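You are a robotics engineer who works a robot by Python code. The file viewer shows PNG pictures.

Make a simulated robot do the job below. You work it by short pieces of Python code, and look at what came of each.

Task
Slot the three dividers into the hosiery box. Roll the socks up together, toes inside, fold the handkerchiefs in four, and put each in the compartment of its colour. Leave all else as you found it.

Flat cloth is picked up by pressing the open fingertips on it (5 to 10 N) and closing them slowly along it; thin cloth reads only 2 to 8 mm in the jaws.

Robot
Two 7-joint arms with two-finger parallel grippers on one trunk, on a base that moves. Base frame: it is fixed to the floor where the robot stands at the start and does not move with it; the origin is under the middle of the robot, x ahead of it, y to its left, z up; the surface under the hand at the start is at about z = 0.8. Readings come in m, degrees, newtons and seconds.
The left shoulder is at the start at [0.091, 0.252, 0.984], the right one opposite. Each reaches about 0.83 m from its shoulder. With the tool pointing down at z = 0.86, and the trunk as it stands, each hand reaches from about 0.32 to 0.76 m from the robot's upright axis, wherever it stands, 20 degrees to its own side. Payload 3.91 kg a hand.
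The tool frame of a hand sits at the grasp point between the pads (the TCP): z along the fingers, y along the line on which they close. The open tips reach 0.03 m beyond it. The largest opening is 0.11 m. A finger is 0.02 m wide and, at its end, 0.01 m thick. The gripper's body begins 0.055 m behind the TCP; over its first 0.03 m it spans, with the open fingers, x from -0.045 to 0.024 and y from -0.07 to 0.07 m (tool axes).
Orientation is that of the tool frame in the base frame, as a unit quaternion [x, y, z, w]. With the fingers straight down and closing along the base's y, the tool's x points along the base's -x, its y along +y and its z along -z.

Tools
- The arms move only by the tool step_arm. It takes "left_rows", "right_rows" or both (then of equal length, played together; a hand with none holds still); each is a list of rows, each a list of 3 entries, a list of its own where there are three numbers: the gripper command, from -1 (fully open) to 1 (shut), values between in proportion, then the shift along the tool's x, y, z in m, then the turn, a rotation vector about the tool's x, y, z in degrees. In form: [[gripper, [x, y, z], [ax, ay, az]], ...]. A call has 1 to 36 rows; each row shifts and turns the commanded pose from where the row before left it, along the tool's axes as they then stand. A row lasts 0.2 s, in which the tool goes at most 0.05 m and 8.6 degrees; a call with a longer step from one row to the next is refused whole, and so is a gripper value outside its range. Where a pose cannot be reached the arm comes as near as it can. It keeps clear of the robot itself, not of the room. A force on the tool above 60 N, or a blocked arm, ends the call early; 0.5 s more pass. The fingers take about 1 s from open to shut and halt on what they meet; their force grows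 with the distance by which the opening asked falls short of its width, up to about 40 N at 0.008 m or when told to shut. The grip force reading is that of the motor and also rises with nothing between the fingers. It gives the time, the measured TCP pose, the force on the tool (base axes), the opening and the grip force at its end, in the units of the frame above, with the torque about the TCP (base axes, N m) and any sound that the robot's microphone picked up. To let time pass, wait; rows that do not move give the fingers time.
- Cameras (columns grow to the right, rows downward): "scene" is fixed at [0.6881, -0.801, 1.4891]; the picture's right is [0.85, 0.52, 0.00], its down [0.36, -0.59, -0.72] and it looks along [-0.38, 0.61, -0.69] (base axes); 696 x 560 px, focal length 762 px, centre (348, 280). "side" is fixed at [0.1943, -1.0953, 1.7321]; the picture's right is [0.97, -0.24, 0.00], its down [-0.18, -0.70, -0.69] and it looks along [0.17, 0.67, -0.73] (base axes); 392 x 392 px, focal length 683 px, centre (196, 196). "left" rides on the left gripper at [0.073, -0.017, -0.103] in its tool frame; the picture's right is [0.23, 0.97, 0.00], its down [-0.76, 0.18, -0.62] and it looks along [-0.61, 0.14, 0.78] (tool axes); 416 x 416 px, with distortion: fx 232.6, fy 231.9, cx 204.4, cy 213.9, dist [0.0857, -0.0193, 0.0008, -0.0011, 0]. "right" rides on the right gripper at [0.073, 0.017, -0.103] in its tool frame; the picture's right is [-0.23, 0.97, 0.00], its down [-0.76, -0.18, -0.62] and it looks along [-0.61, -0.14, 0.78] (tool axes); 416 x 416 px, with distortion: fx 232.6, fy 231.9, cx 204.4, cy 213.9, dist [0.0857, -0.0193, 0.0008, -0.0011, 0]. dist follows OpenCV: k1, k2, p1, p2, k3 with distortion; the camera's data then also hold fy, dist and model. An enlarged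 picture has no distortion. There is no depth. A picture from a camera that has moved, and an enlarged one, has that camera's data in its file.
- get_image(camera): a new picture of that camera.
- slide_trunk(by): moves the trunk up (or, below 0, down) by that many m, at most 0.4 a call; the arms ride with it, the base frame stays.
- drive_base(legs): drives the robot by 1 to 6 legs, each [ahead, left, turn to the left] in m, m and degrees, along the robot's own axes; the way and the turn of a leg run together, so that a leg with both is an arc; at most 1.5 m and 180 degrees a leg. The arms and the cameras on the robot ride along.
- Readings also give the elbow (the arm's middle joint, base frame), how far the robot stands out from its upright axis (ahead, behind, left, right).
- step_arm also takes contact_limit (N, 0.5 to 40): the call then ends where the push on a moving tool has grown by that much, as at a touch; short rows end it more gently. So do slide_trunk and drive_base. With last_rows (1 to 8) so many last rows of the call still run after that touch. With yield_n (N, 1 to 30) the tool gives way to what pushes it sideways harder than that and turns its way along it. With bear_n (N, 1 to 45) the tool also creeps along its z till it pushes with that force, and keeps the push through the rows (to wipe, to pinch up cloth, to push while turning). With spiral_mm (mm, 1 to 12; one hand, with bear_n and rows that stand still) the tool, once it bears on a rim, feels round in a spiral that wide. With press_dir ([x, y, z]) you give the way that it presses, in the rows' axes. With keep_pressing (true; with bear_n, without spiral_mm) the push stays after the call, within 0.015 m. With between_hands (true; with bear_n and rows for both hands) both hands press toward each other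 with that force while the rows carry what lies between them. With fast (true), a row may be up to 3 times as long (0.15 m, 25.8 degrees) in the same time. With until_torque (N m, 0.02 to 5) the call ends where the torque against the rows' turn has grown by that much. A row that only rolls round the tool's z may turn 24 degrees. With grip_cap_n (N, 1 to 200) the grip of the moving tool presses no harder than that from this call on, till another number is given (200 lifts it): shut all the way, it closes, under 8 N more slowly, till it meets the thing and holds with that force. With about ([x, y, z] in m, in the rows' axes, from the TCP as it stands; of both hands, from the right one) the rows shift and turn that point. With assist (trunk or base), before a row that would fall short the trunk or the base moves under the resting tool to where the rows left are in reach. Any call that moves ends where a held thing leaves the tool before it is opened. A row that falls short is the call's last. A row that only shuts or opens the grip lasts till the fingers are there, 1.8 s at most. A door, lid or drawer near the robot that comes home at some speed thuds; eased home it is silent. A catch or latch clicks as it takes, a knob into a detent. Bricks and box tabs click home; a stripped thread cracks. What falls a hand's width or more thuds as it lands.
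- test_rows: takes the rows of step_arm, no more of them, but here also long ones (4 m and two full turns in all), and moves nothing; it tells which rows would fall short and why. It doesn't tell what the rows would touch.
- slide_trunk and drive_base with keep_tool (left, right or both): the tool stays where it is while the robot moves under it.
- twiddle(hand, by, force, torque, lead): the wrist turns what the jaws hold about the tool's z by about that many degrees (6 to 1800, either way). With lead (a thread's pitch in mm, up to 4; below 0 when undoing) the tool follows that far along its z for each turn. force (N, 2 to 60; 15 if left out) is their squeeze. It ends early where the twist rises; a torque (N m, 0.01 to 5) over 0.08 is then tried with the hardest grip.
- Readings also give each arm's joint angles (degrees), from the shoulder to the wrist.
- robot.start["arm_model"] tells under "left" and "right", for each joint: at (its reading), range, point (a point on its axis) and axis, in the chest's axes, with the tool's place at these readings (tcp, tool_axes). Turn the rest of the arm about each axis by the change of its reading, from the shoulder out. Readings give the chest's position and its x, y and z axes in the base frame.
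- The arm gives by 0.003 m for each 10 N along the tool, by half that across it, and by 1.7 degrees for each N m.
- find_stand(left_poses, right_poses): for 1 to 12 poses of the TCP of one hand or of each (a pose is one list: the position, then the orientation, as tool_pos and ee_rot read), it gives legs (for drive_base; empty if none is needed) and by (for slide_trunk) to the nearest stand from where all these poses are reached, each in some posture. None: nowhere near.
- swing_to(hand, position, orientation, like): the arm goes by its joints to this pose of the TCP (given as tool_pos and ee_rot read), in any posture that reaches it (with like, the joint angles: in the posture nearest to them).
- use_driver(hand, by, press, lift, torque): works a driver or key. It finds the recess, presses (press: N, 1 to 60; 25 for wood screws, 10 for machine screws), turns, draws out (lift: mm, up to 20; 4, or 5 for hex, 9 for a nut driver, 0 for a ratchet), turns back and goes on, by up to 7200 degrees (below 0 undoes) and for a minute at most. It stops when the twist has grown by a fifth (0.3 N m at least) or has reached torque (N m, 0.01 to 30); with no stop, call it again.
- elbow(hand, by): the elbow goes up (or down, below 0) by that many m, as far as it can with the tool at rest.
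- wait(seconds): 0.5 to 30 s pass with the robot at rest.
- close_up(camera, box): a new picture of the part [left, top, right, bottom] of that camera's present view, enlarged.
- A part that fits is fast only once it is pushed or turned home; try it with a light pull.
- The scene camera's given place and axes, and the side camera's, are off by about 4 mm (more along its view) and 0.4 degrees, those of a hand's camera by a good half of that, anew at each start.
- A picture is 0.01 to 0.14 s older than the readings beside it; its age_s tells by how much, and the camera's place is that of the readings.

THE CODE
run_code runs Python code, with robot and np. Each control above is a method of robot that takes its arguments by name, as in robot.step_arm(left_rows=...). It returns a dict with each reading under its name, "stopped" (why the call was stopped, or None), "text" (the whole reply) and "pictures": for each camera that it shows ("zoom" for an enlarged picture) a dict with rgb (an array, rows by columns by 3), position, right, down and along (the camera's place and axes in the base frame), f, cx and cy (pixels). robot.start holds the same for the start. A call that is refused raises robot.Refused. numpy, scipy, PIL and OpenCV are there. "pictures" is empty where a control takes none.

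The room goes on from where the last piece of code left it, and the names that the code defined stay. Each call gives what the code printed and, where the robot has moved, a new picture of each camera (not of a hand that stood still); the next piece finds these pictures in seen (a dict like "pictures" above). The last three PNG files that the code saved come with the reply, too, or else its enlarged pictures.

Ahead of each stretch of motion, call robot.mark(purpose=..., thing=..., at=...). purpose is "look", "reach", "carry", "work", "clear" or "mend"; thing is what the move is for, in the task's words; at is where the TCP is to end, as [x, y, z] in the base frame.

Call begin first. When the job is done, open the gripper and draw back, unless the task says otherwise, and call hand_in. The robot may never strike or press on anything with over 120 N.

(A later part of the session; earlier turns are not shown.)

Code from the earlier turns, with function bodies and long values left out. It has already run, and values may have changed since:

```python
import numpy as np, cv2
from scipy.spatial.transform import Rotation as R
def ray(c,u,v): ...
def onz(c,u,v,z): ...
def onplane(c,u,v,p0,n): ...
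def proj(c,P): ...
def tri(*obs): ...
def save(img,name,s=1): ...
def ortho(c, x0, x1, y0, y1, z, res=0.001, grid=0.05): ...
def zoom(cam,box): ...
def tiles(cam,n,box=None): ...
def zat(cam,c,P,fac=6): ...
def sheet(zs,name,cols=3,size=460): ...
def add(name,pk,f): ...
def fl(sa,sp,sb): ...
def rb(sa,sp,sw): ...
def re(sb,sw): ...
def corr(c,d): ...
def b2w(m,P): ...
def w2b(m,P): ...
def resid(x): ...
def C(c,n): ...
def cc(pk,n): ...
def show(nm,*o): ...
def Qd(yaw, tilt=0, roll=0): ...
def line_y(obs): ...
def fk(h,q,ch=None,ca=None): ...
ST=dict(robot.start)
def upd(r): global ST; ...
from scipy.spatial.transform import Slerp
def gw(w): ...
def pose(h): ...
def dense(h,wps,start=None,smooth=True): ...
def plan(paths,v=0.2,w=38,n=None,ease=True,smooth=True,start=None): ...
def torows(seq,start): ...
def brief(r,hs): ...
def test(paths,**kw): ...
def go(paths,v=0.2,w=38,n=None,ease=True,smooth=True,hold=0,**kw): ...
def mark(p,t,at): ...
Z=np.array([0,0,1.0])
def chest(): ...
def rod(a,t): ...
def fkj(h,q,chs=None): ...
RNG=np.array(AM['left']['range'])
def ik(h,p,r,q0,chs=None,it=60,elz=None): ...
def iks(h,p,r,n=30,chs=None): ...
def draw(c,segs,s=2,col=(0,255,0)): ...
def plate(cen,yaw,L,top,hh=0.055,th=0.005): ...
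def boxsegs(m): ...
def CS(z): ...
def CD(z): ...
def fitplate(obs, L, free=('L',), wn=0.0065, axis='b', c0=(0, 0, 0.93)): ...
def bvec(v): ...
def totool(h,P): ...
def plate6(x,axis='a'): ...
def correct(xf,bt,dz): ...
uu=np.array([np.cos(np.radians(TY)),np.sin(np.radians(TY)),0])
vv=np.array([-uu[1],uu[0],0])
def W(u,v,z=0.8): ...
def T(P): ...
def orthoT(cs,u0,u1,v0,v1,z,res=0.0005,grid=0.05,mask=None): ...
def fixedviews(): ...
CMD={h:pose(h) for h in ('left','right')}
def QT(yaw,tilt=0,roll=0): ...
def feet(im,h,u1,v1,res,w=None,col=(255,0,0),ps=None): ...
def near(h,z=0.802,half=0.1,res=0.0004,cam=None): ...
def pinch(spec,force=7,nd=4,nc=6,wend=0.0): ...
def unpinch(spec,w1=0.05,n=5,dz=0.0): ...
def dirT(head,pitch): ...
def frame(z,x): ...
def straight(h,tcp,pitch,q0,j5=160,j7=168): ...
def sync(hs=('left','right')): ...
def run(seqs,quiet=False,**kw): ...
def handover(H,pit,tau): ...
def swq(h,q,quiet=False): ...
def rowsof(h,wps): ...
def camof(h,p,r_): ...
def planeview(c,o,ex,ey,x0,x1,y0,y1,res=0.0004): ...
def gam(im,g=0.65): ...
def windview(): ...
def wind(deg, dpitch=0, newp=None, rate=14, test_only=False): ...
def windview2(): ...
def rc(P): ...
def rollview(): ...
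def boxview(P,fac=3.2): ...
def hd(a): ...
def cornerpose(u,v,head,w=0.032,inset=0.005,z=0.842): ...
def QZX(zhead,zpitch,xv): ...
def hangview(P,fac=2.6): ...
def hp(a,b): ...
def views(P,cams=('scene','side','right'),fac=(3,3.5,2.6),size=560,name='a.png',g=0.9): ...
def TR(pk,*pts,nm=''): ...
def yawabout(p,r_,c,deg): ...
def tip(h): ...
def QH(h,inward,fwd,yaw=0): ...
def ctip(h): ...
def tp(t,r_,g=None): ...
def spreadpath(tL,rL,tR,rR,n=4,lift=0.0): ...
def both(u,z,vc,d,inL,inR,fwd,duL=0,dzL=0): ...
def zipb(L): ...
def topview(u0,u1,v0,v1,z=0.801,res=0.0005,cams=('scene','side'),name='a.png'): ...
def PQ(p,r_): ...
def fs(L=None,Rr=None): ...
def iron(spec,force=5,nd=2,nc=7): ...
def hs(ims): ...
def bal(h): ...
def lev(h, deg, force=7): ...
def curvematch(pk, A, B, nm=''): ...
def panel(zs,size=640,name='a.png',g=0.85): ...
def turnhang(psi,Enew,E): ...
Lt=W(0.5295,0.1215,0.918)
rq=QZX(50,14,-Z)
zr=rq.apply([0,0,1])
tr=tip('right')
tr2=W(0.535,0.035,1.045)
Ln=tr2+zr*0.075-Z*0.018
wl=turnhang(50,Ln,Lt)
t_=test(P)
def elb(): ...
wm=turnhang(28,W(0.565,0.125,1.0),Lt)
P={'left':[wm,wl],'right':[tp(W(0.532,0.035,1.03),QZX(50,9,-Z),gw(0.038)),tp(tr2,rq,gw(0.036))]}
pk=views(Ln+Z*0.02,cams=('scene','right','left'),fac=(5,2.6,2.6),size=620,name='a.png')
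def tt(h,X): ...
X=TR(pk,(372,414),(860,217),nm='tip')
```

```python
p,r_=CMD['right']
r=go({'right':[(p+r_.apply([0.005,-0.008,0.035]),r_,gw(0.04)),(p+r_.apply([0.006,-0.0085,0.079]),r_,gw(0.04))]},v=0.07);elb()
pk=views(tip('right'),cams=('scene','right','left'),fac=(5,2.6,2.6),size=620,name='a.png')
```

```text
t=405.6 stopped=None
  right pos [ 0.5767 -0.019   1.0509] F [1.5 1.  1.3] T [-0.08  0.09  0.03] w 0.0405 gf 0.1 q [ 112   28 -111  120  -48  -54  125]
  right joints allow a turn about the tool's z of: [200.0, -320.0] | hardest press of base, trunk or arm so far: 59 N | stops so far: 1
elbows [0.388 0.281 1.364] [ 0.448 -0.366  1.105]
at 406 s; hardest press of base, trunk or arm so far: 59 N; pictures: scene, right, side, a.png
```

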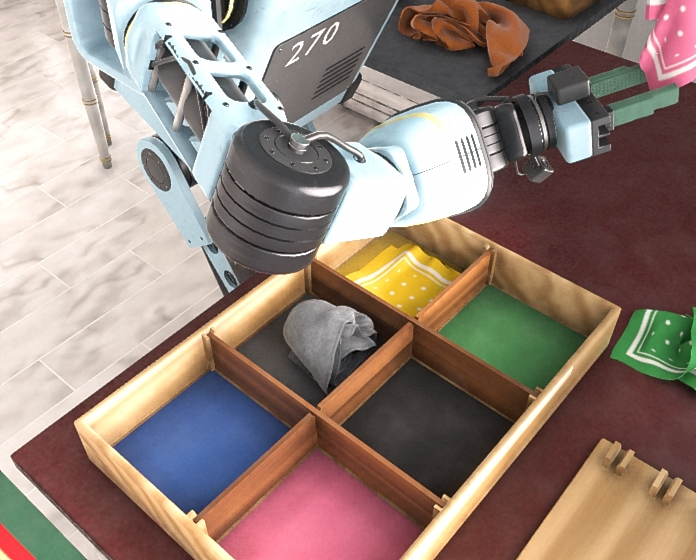

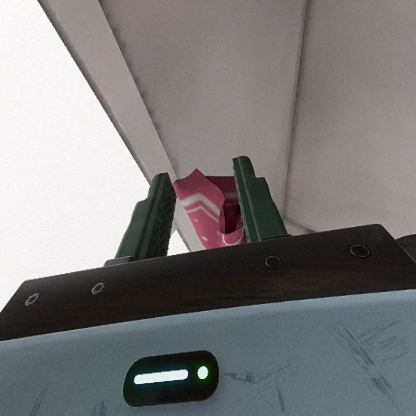

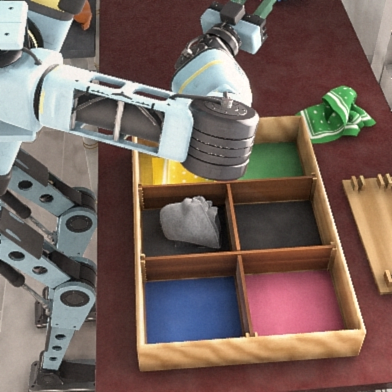

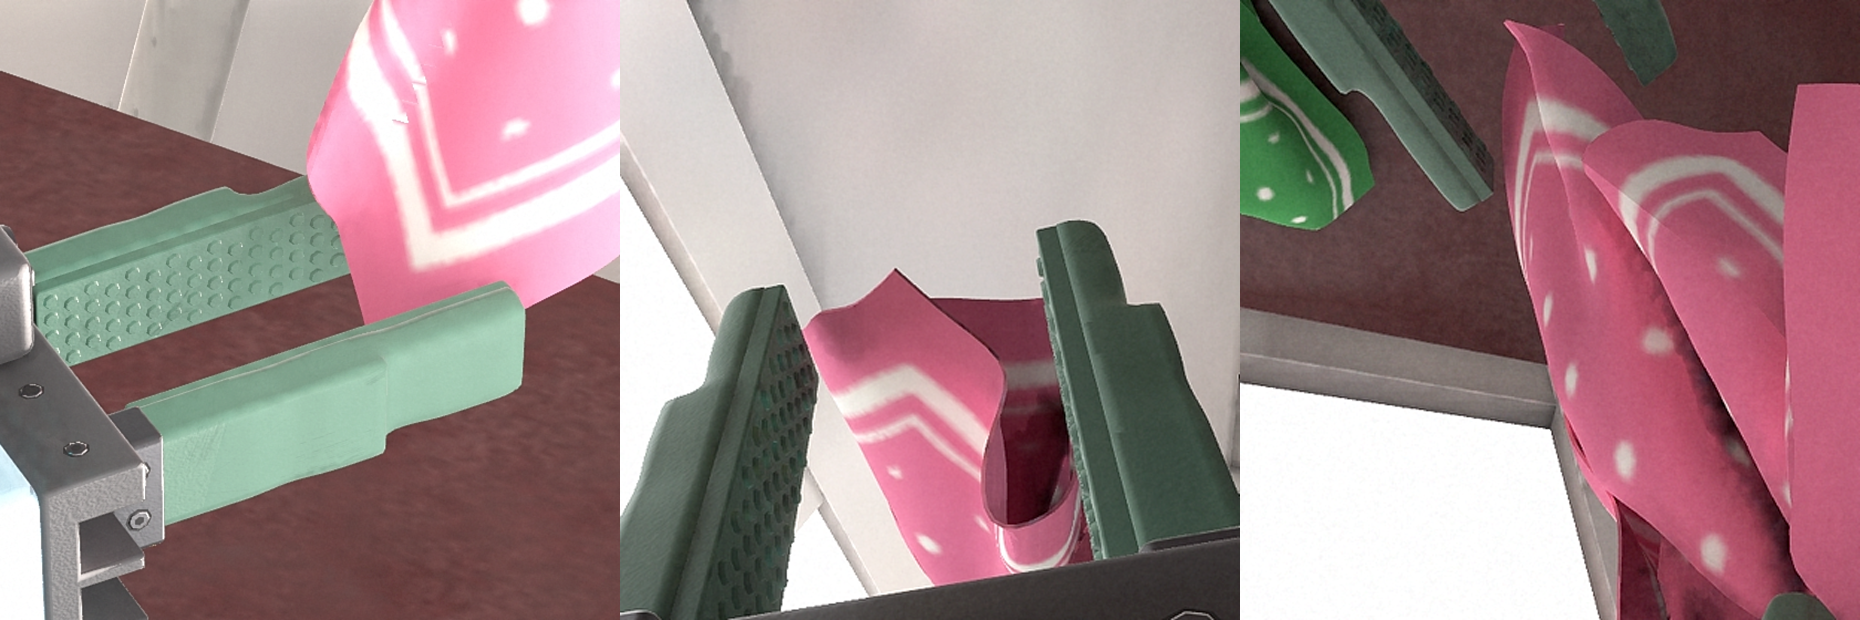

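```python
p,r_=CMD['right'];p2=p+r_.apply([-0.003,0,0.001])
r=run({'right':[(p2,r_,gw(w)) for w in (0.028,0.014,0.0,0.0)]});elb()
pk=views(tip('right'),cams=('scene','right','left'),fac=(5,2.6,2.6),size=620,name='a.png')
```

```text
t=407.1 stopped=None
  right pos [ 0.5764 -0.019   1.0542] F [1.4 1.  1.2] T [-0.08  0.08  0.02] w 0.0016 gf 40.2 q [ 113   29 -110  120  -48  -54  124]
  right joints allow a turn about the tool's z of: [200.0, -330.0] | hardest press of base, trunk or arm so far: 59 N | stops so far: 1
elbows [0.388 0.282 1.364] [ 0.448 -0.366  1.107]
at 407 s; hardest press of base, trunk or arm so far: 59 N; pictures: scene, right, side, a.png
```

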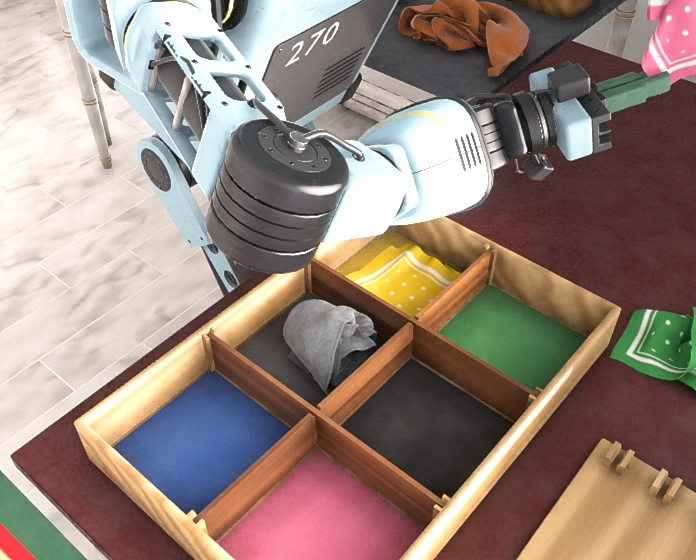

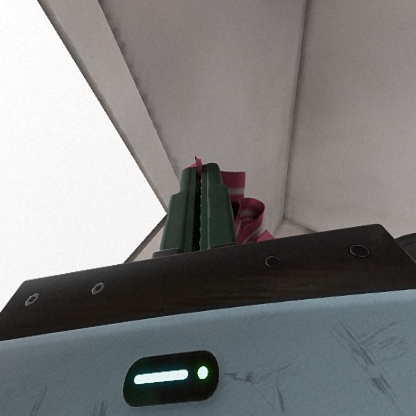

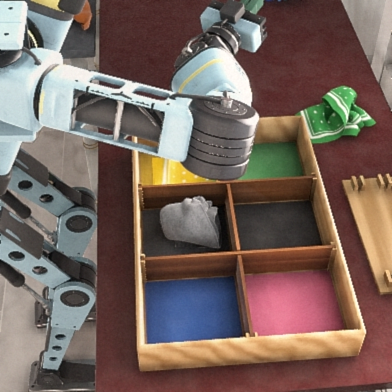

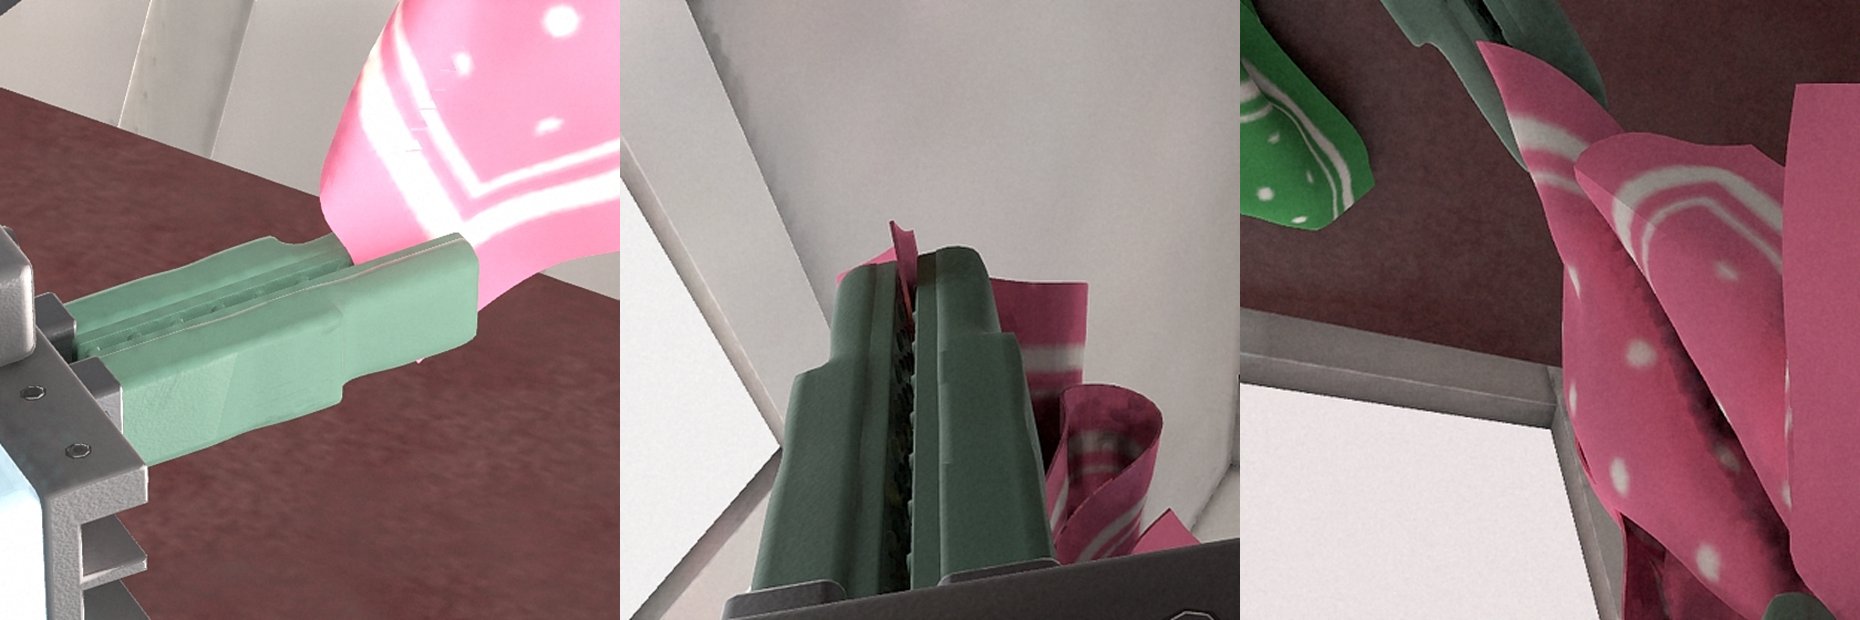

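```python
def Q(h): return np.array(ST[h+'_joint angles'],float)
def predict(h,seq,q0=None,show=True):
    q=Q(h) if q0 is None else np.array(q0,float);out=[]
    for p,r_,*_ in seq:
        q,e,el=ik(h,p,r_,q);out.append((q.copy(),e,T(el)))
    if show: print(h,'min elbow z %.3f'%min(o[2][2] for o in out),'end elbow',np.round(out[-1][2],3),'end q',np.round(out[-1][0]),'max err %.4f'%max(o[1] for o in out),'min|j6| %.0f'%min(abs(o[0][5]) for o in out))
    return out
q0=[127,70,-107,138,108,-19,-23];P0,R0,_,_=fkj('right',q0)
rq0=QZX(50,5,-Z);w1=tp(W(0.53,0.056,1.017),rq0)
sl=Slerp([0,1],R.concatenate([R.from_matrix(R0),rq0]))
_=predict('right',[(P0+(w1[0]-P0)*s,sl(s)) for s in np.linspace(0,1,16)],q0)
print(RNG)
```

```text
right min elbow z 0.897 end elbow [ 0.31  -0.393  0.897] end q [ 59.  33. -60. 134. -13. -33.  55.] max err 0.0002 min|j6| 10
[[ -66.  170.]
 [ -23.  147.]
 [-147.  147.]
 [   2.  144.]
 [-164.  164.]
 [-115.  115.]
 [-172.  172.]]
at 407 s; hardest press of base, trunk or arm so far: 59 N; pictures: none, as the robot has not moved
```

```python
def chk(P,**kw):
    sq=plan(P,**kw);ok=True
    for h in sq:
        o=predict(h,sq[h]);ok&=min(x[2][2] for x in o)>0.99 and max(x[1] for x in o)<0.004
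    t_=test(P);print(t_[:400]);return ok and 'every row' in t_
rl=CMD['left'][1]
def yawed(r_,d): return R.from_euler('z',d,degrees=True)*r_
P={'left':[tp(W(0.58,0.19,1.175),yawed(rl,-50),1.0),tp(W(0.57,0.225,1.12),yawed(rl,-95),1.0),tp(W(0.56,0.225,1.09),yawed(rl,-118),1.0)],
   'right':[tp(W(0.585,0.09,1.07),QZX(52,-3,-Z),1.0),tp(W(0.565,0.08,1.115),QZX(56,-33,-Z),1.0),tp(W(0.54,0.07,1.165),QZX(60,-62,-Z),1.0)]}
print(chk(P,v=0.15,w=38))
```

```text
left min elbow z 1.194 end elbow [0.302 0.56  1.194] end q [136.  65. -89. 117. 111. -68. -54.] max err 0.0002 min|j6| 68
right min elbow z 1.110 end elbow [ 0.369 -0.304  1.373] end q [ 165.   17. -109.   99.  128.  -56.   13.] max err 0.0001 min|j6| 14
every row is in reach
True
at 407 s; hardest press of base, trunk or arm so far: 59 N; pictures: scene, side
```

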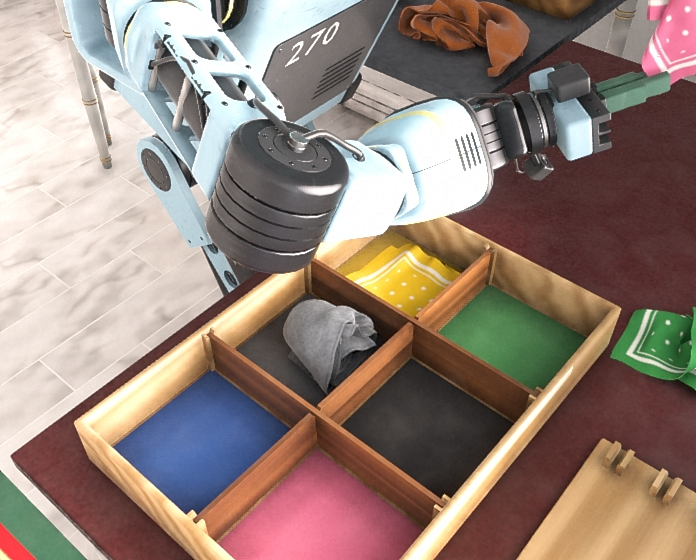

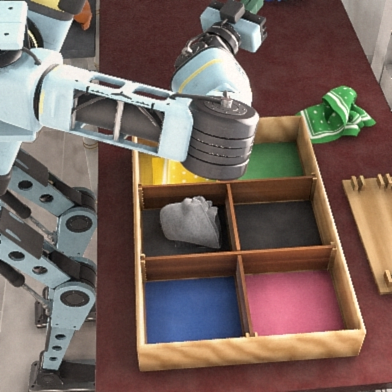

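```python
mark('work','pink handkerchief',W(0.53,0.06,1.19))
r=go(P,v=0.15,w=38);elb()
pl,rl=CMD['left']
P={'left':[(pl,rl,gw(0.03)),tp(W(0.55,0.26,1.075),QZX(-60,-48,vv),gw(0.036)),tp(W(0.54,0.30,1.02),QZX(-72,-30,-Z),gw(0.036))]}
if chk(P,v=0.15):
    sq=plan({'left':P['left'][1:]},v=0.15)['left']
    r=run({'left':[(pl,rl,gw(0.018)),(pl,rl,gw(0.032))]+[(p,r_,gw(0.036)) for p,r_,g in sq]});elb()
    upd(robot.wait(seconds=1.0))
    pk=views(W(0.55,0.1,1.0),cams=('scene','side','left'),fac=(2,2,1.1),size=620,name='a.png')
```

```text
t=411.8 stopped=None
  left pos [0.5811 0.1551 1.1149] F [ 0.6 -0.1  0.6] T [ 0.05  0.1  -0.04] w 0.0070 gf 34.4 q [134  65 -86 117 110 -69 -54]
  right pos [ 0.5354 -0.0227  1.1909] F [ 0.5  1.1 -0.3] T [-0.11  0.06 -0.08] w 0.0016 gf 39.9 q [ 159   19 -102   99  122  -61   18]
  left joints allow a turn about the tool's z of: [120.0, -230.0] | right joints allow a turn about the tool's z of: [30.0, -190.0] | hardest press of base, trunk or arm so far: 59 N | stops so far: 1
elbows [0.304 0.56  1.19 ] [ 0.388 -0.312  1.35 ]
left min elbow z 1.137 end elbow [0.197 0.601 1.137] end q [118.  86. -92. 114. 140. -50. -64.] max err 0.0000 min|j6| 50
every row is in reach
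t=415.2 stopped=None
  left pos [0.5737 0.2424 1.035 ] F [ 0.9 -0.1  0.6] T [ 0.09  0.07 -0.1 ] w 0.0358 gf 0.2 q [115  86 -90 115 140 -50 -63]
  left joints allow a turn about the tool's z of: [110.0, -230.0] | hardest press of base, trunk or arm so far: 59 N | stops so far: 1
elbows [0.195 0.602 1.136] [ 0.388 -0.312  1.351]
at 417 s; hardest press of base, trunk or arm so far: 59 N; pictures: scene, right, left, side, a.png
```

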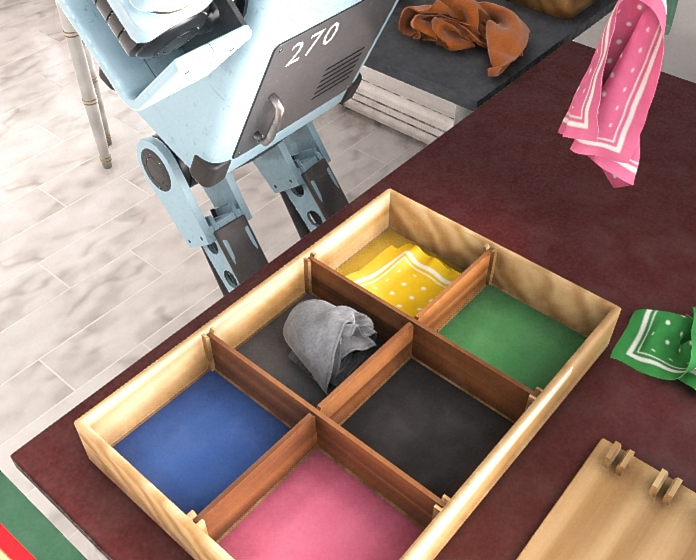

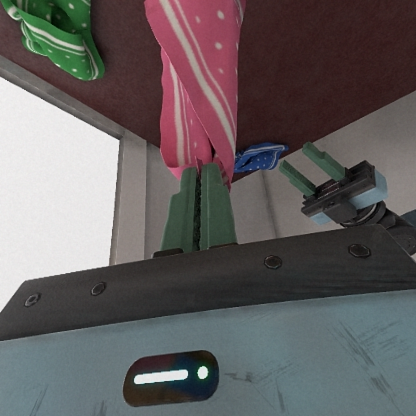

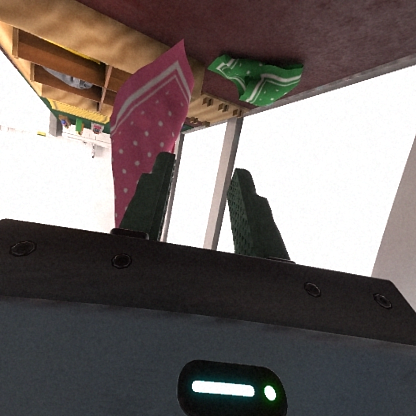

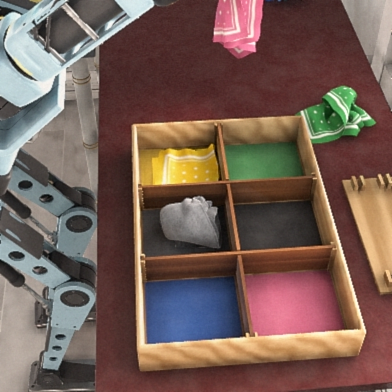

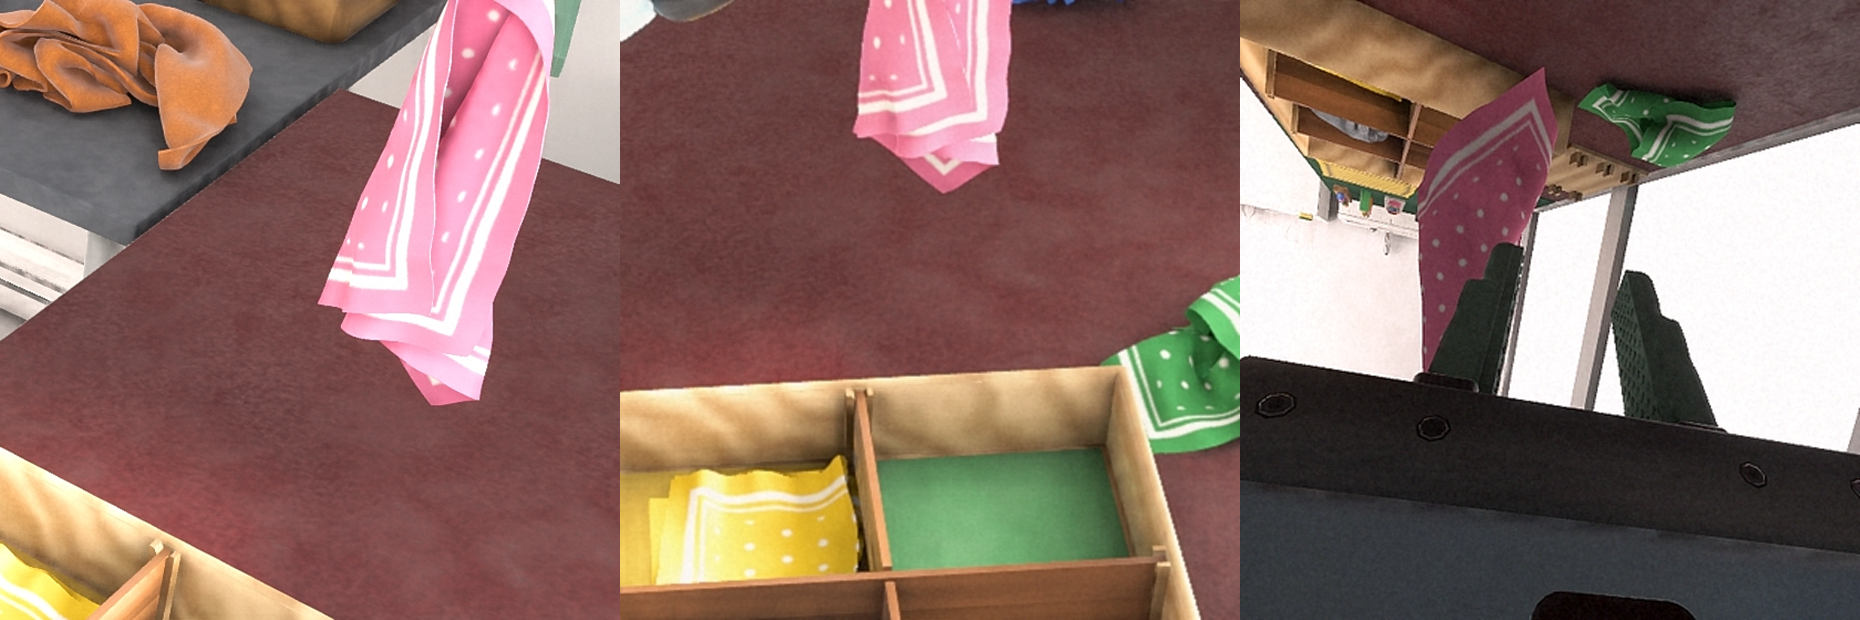

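```python
zs_=CS(zoom('scene',[540,0,696,190]));zr_=zoom('right',[95,0,305,210]);zd_=CD(zoom('side',[200,0,275,70]))
pk=panel([zs_,zr_,zd_],600)
print(np.round(pose('right')[1].as_matrix().T@np.array([uu,vv,Z]).T,2))
```

```text
[[-0.44 -0.76 -0.47]
 [-0.86  0.5   0.  ]
 [ 0.24  0.41 -0.88]]
at 420 s; hardest press of base, trunk or arm so far: 59 N; pictures: a.png
```

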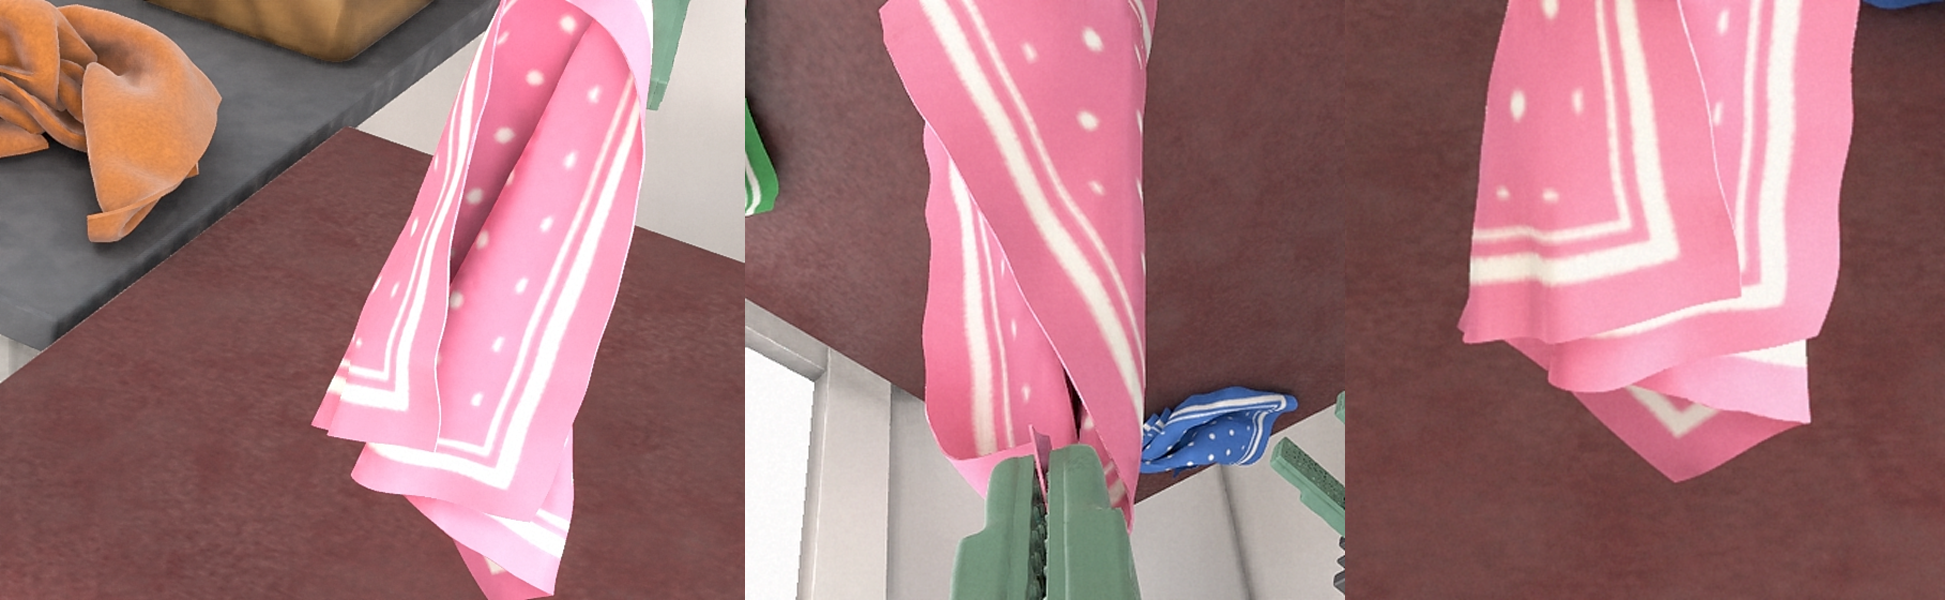

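```python
K1=TR(pk,(437,452),(1740,297),(882,12),nm='K1');K1s=TR(pk,(405,408),(1677,256),nm='K1 stripe');TR(pk,(330,436),(1545,340),nm='K1 hem');K2=TR(pk,(545,515),(1818,335),nm='K2');TR(pk,(352,478),(1550,382),nm='K2 hem')
p,r_=CMD['right'];t=tip('right');print(T(t))
for tgt in (W(0.54,0.07,1.165),W(0.58,0.03,1.15),W(0.60,0.0,1.15)):
  for hd_,pt in ((60,-62),(45,-45),(30,-35)):
    for roll in (90,130,170):
        r0=QZX(hd_,pt,-Z);r1=r0*R.from_euler('z',roll,degrees=True);rm=r0*R.from_euler('z',roll/2,degrees=True)
        s=test({'right':[tp((t+tgt)/2,rm),tp(tgt,r1)]})
        print(np.round(T(tgt),2),hd_,pt,roll,s[:150] if 'every' not in s else 'OK')
```

```text
K1 [0.5572 0.0369 0.9989] [0.0003, 0.0003, 0.0001]
K1 stripe [0.5416 0.0382 1.01  ] [0.0, 0.0]
K1 hem [0.5127 0.0492 0.9806] [0.0005, 0.0005]
K2 [0.5862 0.0863 0.9558] [0.0022, 0.0022]
K2 hem [0.5173 0.0695 0.9538] [0.0011, 0.0011]
[0.54   0.07   1.1645]
[0.54 0.07 1.16] 60 -62 90 OK
[0.54 0.07 1.16] 60 -62 130 OK
[0.54 0.07 1.16] 60 -62 170 right hand would fall short: row 2 (row 2: the arm would meet the robot's body; short by 0.0 m and 12.0 degrees; another posture of the arm reaches th
[0.54 0.07 1.16] 45 -45 90 OK
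[0.54 0.07 1.16] 45 -45 130 OK
[0.54 0.07 1.16] 45 -45 170 right hand would fall short: row 2 (row 2: joint 6, 7 at its end (1 is at the shoulder); short by 0.001 m and 33.0 degrees; another posture of the arm
[0.54 0.07 1.16] 30 -35 90 OK
[0.54 0.07 1.16] 30 -35 130 right hand would fall short: row 2 (row 2: joint 6, 7 at its end (1 is at the shoulder); short by 0.001 m and 7.0 degrees; another posture of the arm 
[0.54 0.07 1.16] 30 -35 170 right hand would fall short: row 2 (row 2: joint 6, 7 at its end (1 is at the shoulder); short by 0.001 m and 47.0 degrees; another posture of the arm
[0.58 0.03 1.15] 60 -62 90 OK
[0.58 0.03 1.15] 60 -62 130 OK
[0.58 0.03 1.15] 60 -62 170 OK
[0.58 0.03 1.15] 45 -45 90 OK
[0.58 0.03 1.15] 45 -45 130 OK
[0.58 0.03 1.15] 45 -45 170 right hand would fall short: row 2 (row 2: joint 6, 7 at its end (1 is at the shoulder); short by 0.007 m and 23.0 degrees; another posture of the arm
[0.58 0.03 1.15] 30 -35 90 OK
[0.58 0.03 1.15] 30 -35 130 OK
[0.58 0.03 1.15] 30 -35 170 right hand would fall short: row 2 (row 2: joint 6, 7 at its end (1 is at the shoulder); short by 0.011 m and 35.0 degrees; another posture of the arm
[ 0.6  -0.    1.15] 60 -62 90 OK
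[ 0.6  -0.    1.15] 60 -62 130 OK
[ 0.6  -0.    1.15] 60 -62 170 OK
[ 0.6  -0.    1.15] 45 -45 90 OK
[ 0.6  -0.    1.15] 45 -45 130 OK
[ 0.6  -0.    1.15] 45 -45 170 right hand would fall short: row 2 (row 2: joint 6, 7 at its end (1 is at the shoulder); short by 0.008 m and 17.0 degrees; another posture of the arm
[ 0.6  -0.    1.15] 30 -35 90 OK
[ 0.6  -0.    1.15] 30 -35 130 OK
[ 0.6  -0.    1.15] 30 -35 170 right hand would fall short: row 2 (row 2: joint 6, 7 at its end (1 is at the shoulder); short by 0.013 m and 26.0 degrees; another posture of the arm
at 420 s; hardest press of base, trunk or arm so far: 59 N; pictures: scene, side
```

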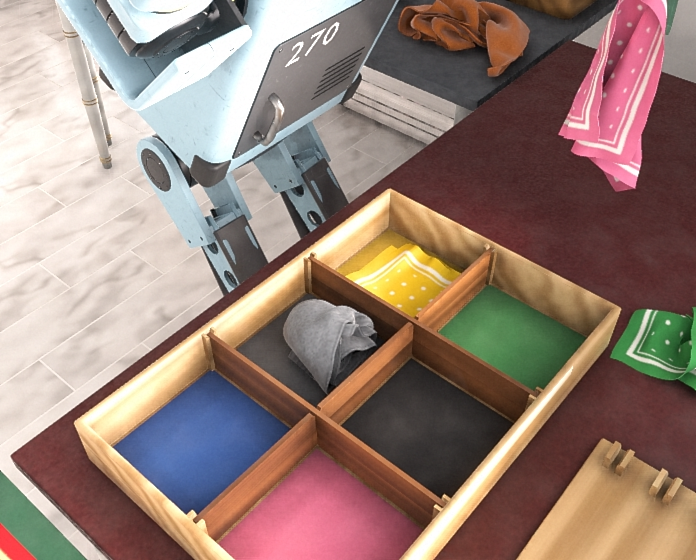

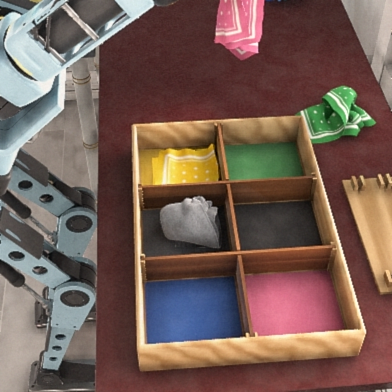

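```python
r0=QZX(55,-52,-Z);tgt=W(0.57,0.06,1.175)
P={'right':[tp((tip('right')+tgt)/2,QZX(57,-57,-Z)*R.from_euler('z',70,degrees=True),1.0),tp(tgt,r0*R.from_euler('z',140,degrees=True),1.0)]}
if chk(P,v=0.15,w=40):
    r=go(P,v=0.15,w=40);elb()
    upd(robot.wait(seconds=1.2))
    zs_=CS(zoom('scene',[540,0,696,210]));zr_=zoom('right',[60,30,330,300]);zd_=CD(zoom('side',[190,0,300,80]));zl_=zoom('left',[80,20,300,240])
    pk=panel([zs_,zr_,zd_,zl_],470)
    print(np.round(pose('right')[1].as_matrix().T@np.array([uu,vv,Z]).T,2))
```

```text
right min elbow z 1.352 end elbow [ 0.354 -0.325  1.38 ] end q [ 168.   21. -115.  103.  125.  -43.  157.] max err 0.0002 min|j6| 43
every row is in reach
t=424.6 stopped=None
  right pos [ 0.5595 -0.0394  1.1983] F [ 0.7  1.1 -0.3] T [-0.13  0.07  0.  ] w 0.0016 gf 39.7 q [155  24 -99 103 110 -55 166]
  right joints allow a turn about the tool's z of: [10.0, -340.0] | hardest press of base, trunk or arm so far: 59 N | stops so far: 1
elbows [0.195 0.602 1.136] [ 0.392 -0.342  1.33 ]
[[-0.18  0.86  0.47]
 [ 0.92 -0.02  0.4 ]
 [ 0.35  0.5  -0.79]]
at 427 s; hardest press of base, trunk or arm so far: 59 N; pictures: scene, right, side, a.png
```

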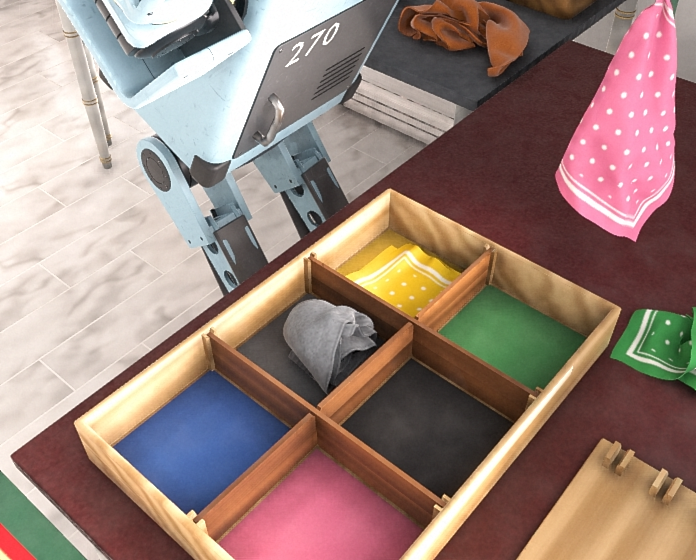

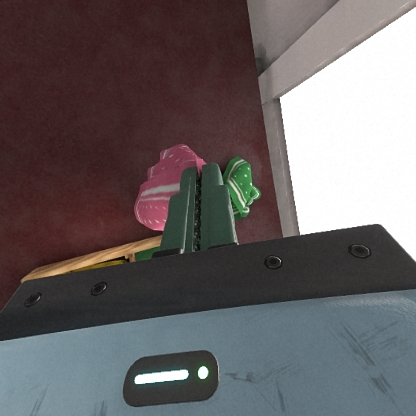

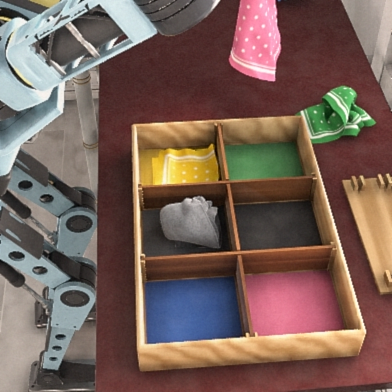

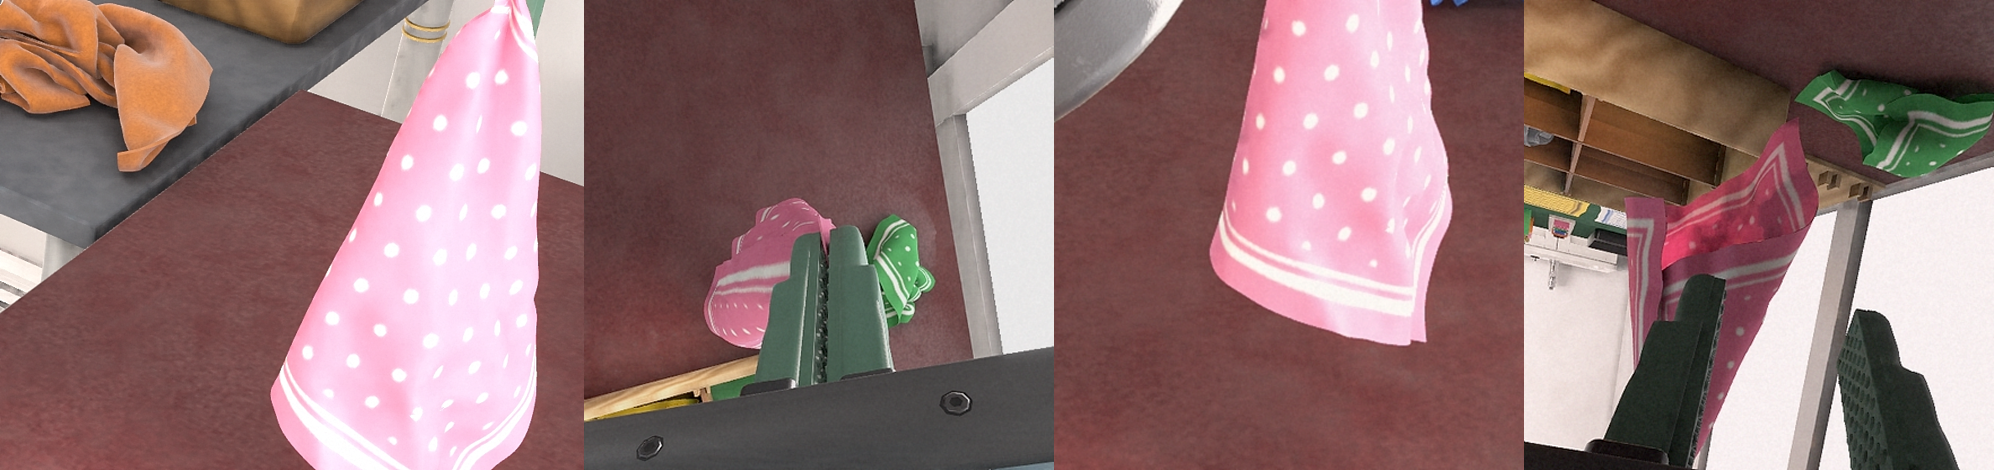

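```python
zl_=zoom('left',[100,60,240,260]);zr_=zoom('right',[120,130,240,250]);zs_=CS(zoom('scene',[540,0,696,250]))
pk=panel([zl_,zr_,zs_],640,g=0.65)
```

```text
at 429 s; hardest press of base, trunk or arm so far: 59 N; pictures: none, as the robot has not moved
```

```python
pk=panel([zl_,zr_,zs_],640,name='b.png',g=0.65)
import os;print(os.path.abspath('b.png'),[z['rgb'].shape for z in (zl_,zr_,zs_)])
```

```text
/workdir/runs/start0/b.png [(416, 416, 3), (416, 416, 3), (560, 696, 3)]
at 429 s; hardest press of base, trunk or arm so far: 59 N; pictures: none, as the robot has not moved
```

```python
print(os.path.getmtime('b.png'))
pk=panel([zl_,zr_,zs_],560,name='d.png',g=0.65)
```

```text
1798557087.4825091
at 429 s; hardest press of base, trunk or arm so far: 59 N; pictures: d.png
```

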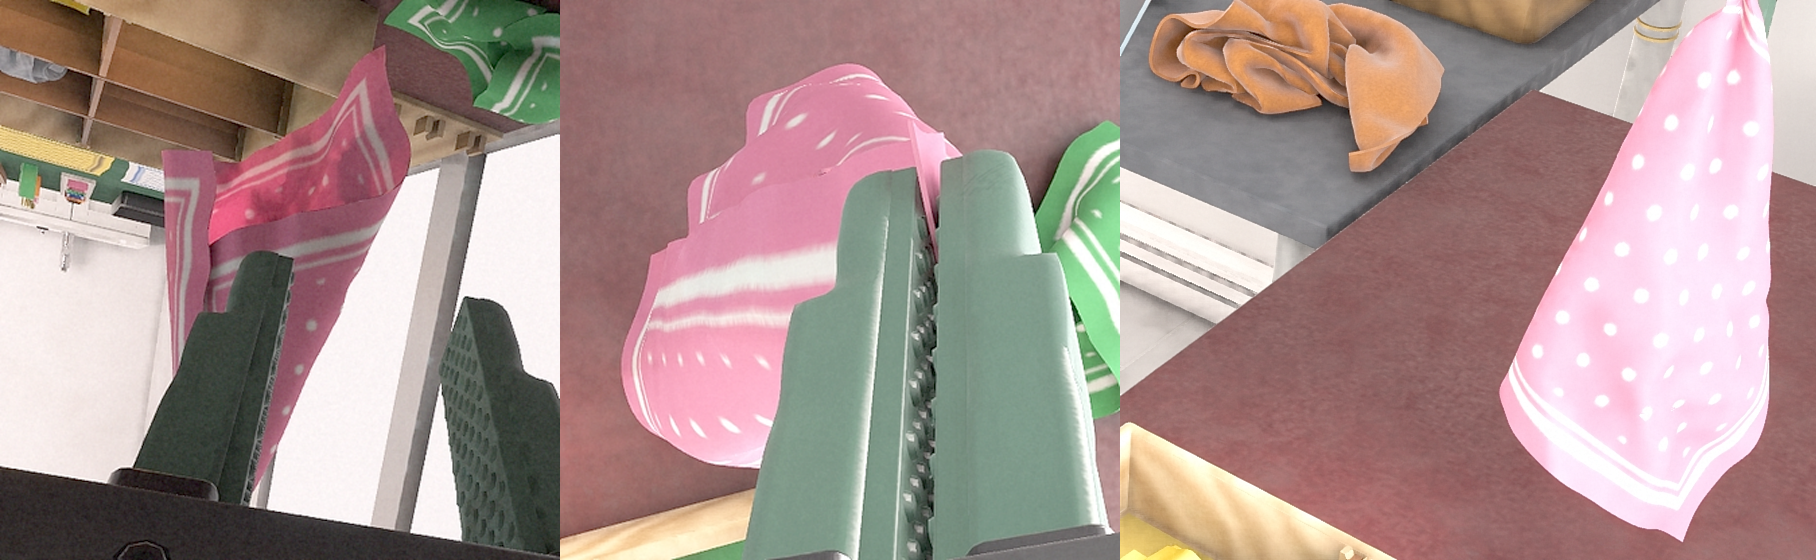

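```python
zs_=CS(zoom('scene',[545,130,690,245]));zl_=zoom('left',[115,80,215,180]);zr_=zoom('right',[125,135,205,235])
pk=panel([zs_,zl_,zr_],590,name='d.png',g=0.8)
```

```text
at 429 s; hardest press of base, trunk or arm so far: 59 N; pictures: d.png
```

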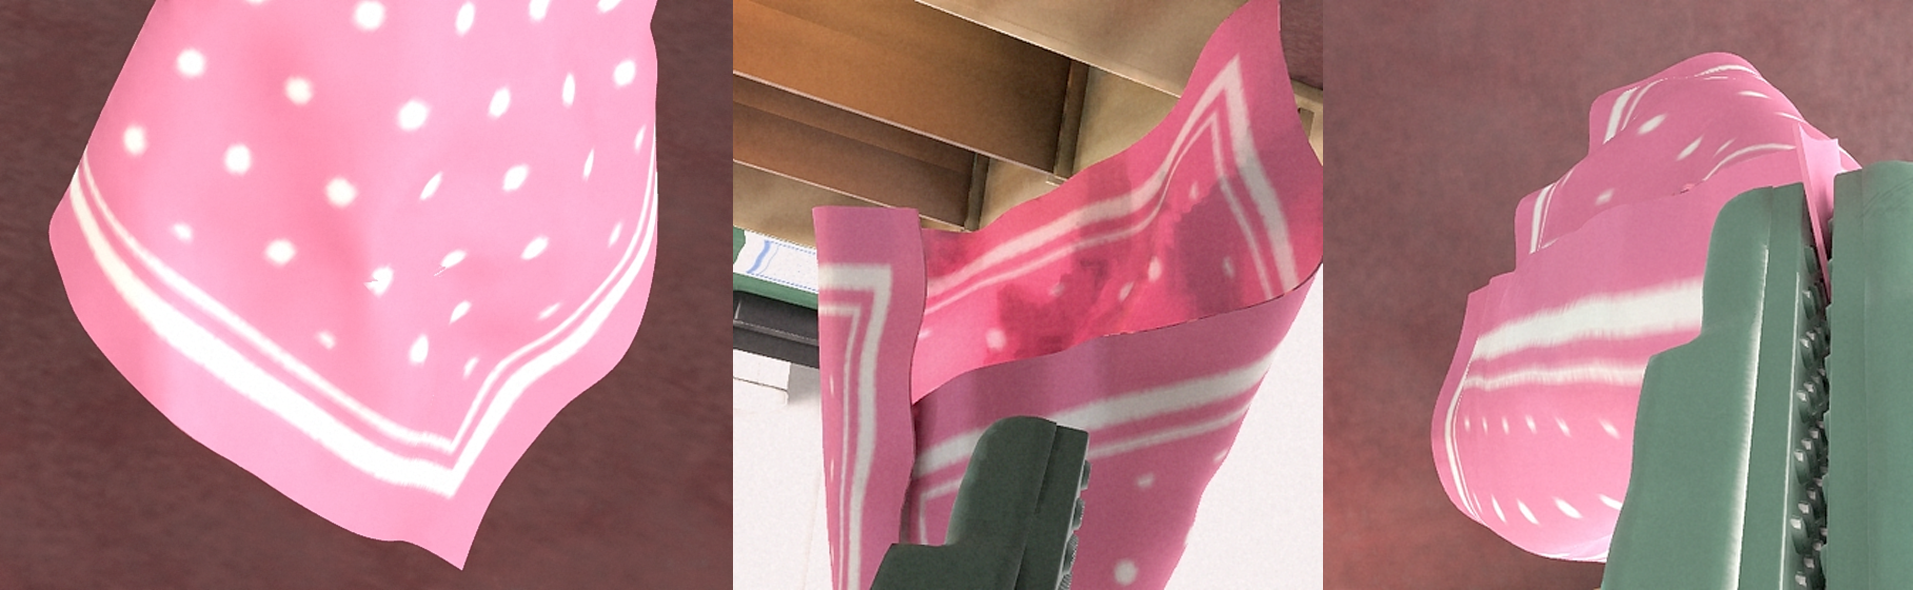

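```python
def epi(pk,pt,k,zs,size,off):
    c,u,v=pk(*pt);o,d=ray(c,u,v);z=pk.zs[k];s=size/z['rgb'].shape[0];out=[]
    for zz in zs:
        X=o+d*(zz-o[2])/d[2];uv=proj(z,X)[0];out.append((np.round(T(X),3).tolist(),np.round([uv[0]*s+off,uv[1]*s]).tolist()))
    return out
def alongv(pk,pt,k,vs,size,off):
    c,u,v=pk(*pt);o,d=ray(c,u,v);z=pk.zs[k];s=size/z['rgb'].shape[0]
    for vv_ in vs:
        X=o+d*(vv_-T(o)[1])/(d@vv);uv=proj(z,X)[0];print('   ',np.round(T(X),3),np.round([uv[0]*s+off,uv[1]*s]))
for nm,pt in (('K2 tip',(918,208)),('K2 hem sil',(814,208)),('B stripe in',(923,497)),('B hem',(915,402)),('B hem2',(1100,350)),('B hem3',(1310,280))):
    print(nm);alongv(pk,pt,2,(0.04,0.06,0.08,0.10,0.12),590,1323)
```

```text
K2 tip
    [0.541 0.04  0.94 ] [1524.  415.]
    [0.538 0.06  0.944] [1493.  344.]
    [0.535 0.08  0.949] [1462.  271.]
    [0.531 0.1   0.953] [1429.  194.]
    [0.528 0.12  0.957] [1394.  114.]
K2 hem sil
    [0.515 0.04  0.948] [1426.  439.]
    [0.513 0.06  0.952] [1397.  365.]
    [0.511 0.08  0.955] [1368.  288.]
    [0.509 0.1   0.959] [1337.  209.]
    [0.507 0.12  0.963] [1305.  125.]
B stripe in
    [0.555 0.04  1.015] [1604.  411.]
    [0.551 0.06  1.015] [1564.  325.]
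    [0.547 0.08  1.016] [1523.  237.]
    [0.543 0.1   1.016] [1481.  146.]
    [0.539 0.12  1.016] [1438.   53.]
B hem
    [0.549 0.04  0.99 ] [1566.  414.]
    [0.545 0.06  0.992] [1530.  334.]
    [0.541 0.08  0.993] [1493.  251.]
    [0.538 0.1   0.995] [1455.  166.]
    [0.534 0.12  0.997] [1415.   77.]
B hem2
    [0.598 0.04  0.963] [1742.  367.]
    [0.591 0.06  0.966] [1704.  297.]
    [0.585 0.08  0.969] [1665.  223.]
    [0.579 0.1   0.972] [1624.  147.]
    [0.573 0.12  0.975] [1581.   67.]
B hem3
    [0.658 0.04  0.927] [1911.  322.]
    [0.649 0.06  0.932] [1873.  261.]
    [0.64  0.08  0.937] [1833.  197.]
    [0.631 0.1   0.941] [1791.  130.]
    [0.622 0.12  0.946] [1748.   60.]
at 429 s; hardest press of base, trunk or arm so far: 59 N; pictures: none, as the robot has not moved
```

```python
K2=W(0.535,0.078,0.949)
def turnhangR(psi,Enew,E):
    M=R.from_euler('z',psi,degrees=True);return (Enew+M.apply(CMD['right'][0]-E),M*CMD['right'][1],1.0)
Kn=W(0.54,0.095,1.0);wr=turnhangR(18,Kn,K2)
lq=QZX(-98,4,-Z);zl=lq.apply([0,0,1])
mark('reach','pink handkerchief',Kn)
P={'right':[wr],'left':[tp(Kn-zl*0.06+Z*0.016,lq,gw(0.034))]}
print(T(wr[0]));ok=chk(P,v=0.12,w=25)
o=predict('left',plan({'left':[P['left'][0],tp(Kn+zl*0.025+Z*0.016,lq)]})['left'])
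```

```text
[0.5734 0.071  1.2496]
right min elbow z 1.314 end elbow [ 0.416 -0.311  1.314] end q [150.  19. -89.  85. 122. -65. 137.] max err 0.0002 min|j6| 55
left min elbow z 1.009 end elbow [0.313 0.529 1.009] end q [ 76.  55. -58.  97. 162. -62. -92.] max err 0.0001 min|j6| 49
every row is in reach
left min elbow z 0.996 end elbow [0.342 0.499 0.996] end q [ 78.  47. -62. 103. 157. -50. -89.] max err 0.0001 min|j6| 50
at 429 s; hardest press of base, trunk or arm so far: 59 N; pictures: scene, side
```

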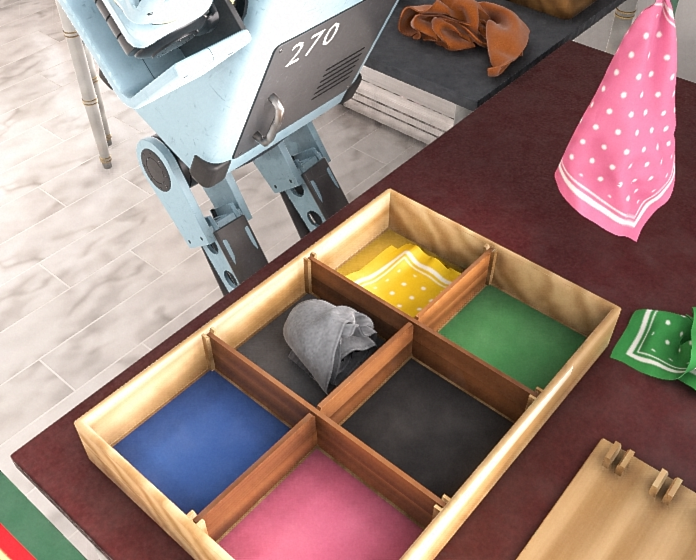

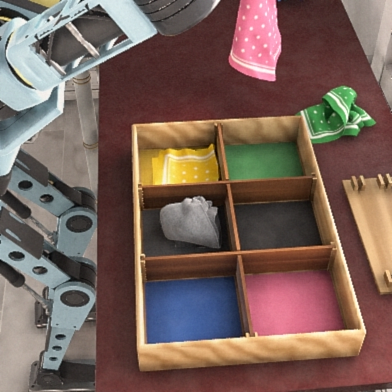

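```python
r=go(P,v=0.12,w=25);elb()
upd(robot.wait(seconds=0.8))
pk=views(Kn+Z*0.015,cams=('scene','left','right'),fac=(5,2.6,4),size=620,name='a.png',g=0.75)
```

```text
t=431.3 stopped=None
  right pos [ 0.577  -0.0153  1.2499] F [ 0.5  1.5 -0.3] T [-0.13  0.04 -0.07] w 0.0016 gf 40.4 q [150  19 -89  85 122 -66 138]
  left pos [0.5733 0.0998 1.0097] F [ 0.9 -0.4  0.5] T [ 0.08 -0.04 -0.12] w 0.0358 gf 0.0 q [ 77  55 -59  97 163 -62 -93]
  left joints allow a turn about the tool's z of: [110.0, -260.0] | right joints allow a turn about the tool's z of: [50.0, -310.0] | hardest press of base, trunk or arm so far: 59 N | stops so far: 1
elbows [0.313 0.531 1.013] [ 0.416 -0.31   1.313]
at 432 s; hardest press of base, trunk or arm so far: 59 N; pictures: scene, right, left, side, a.png
```

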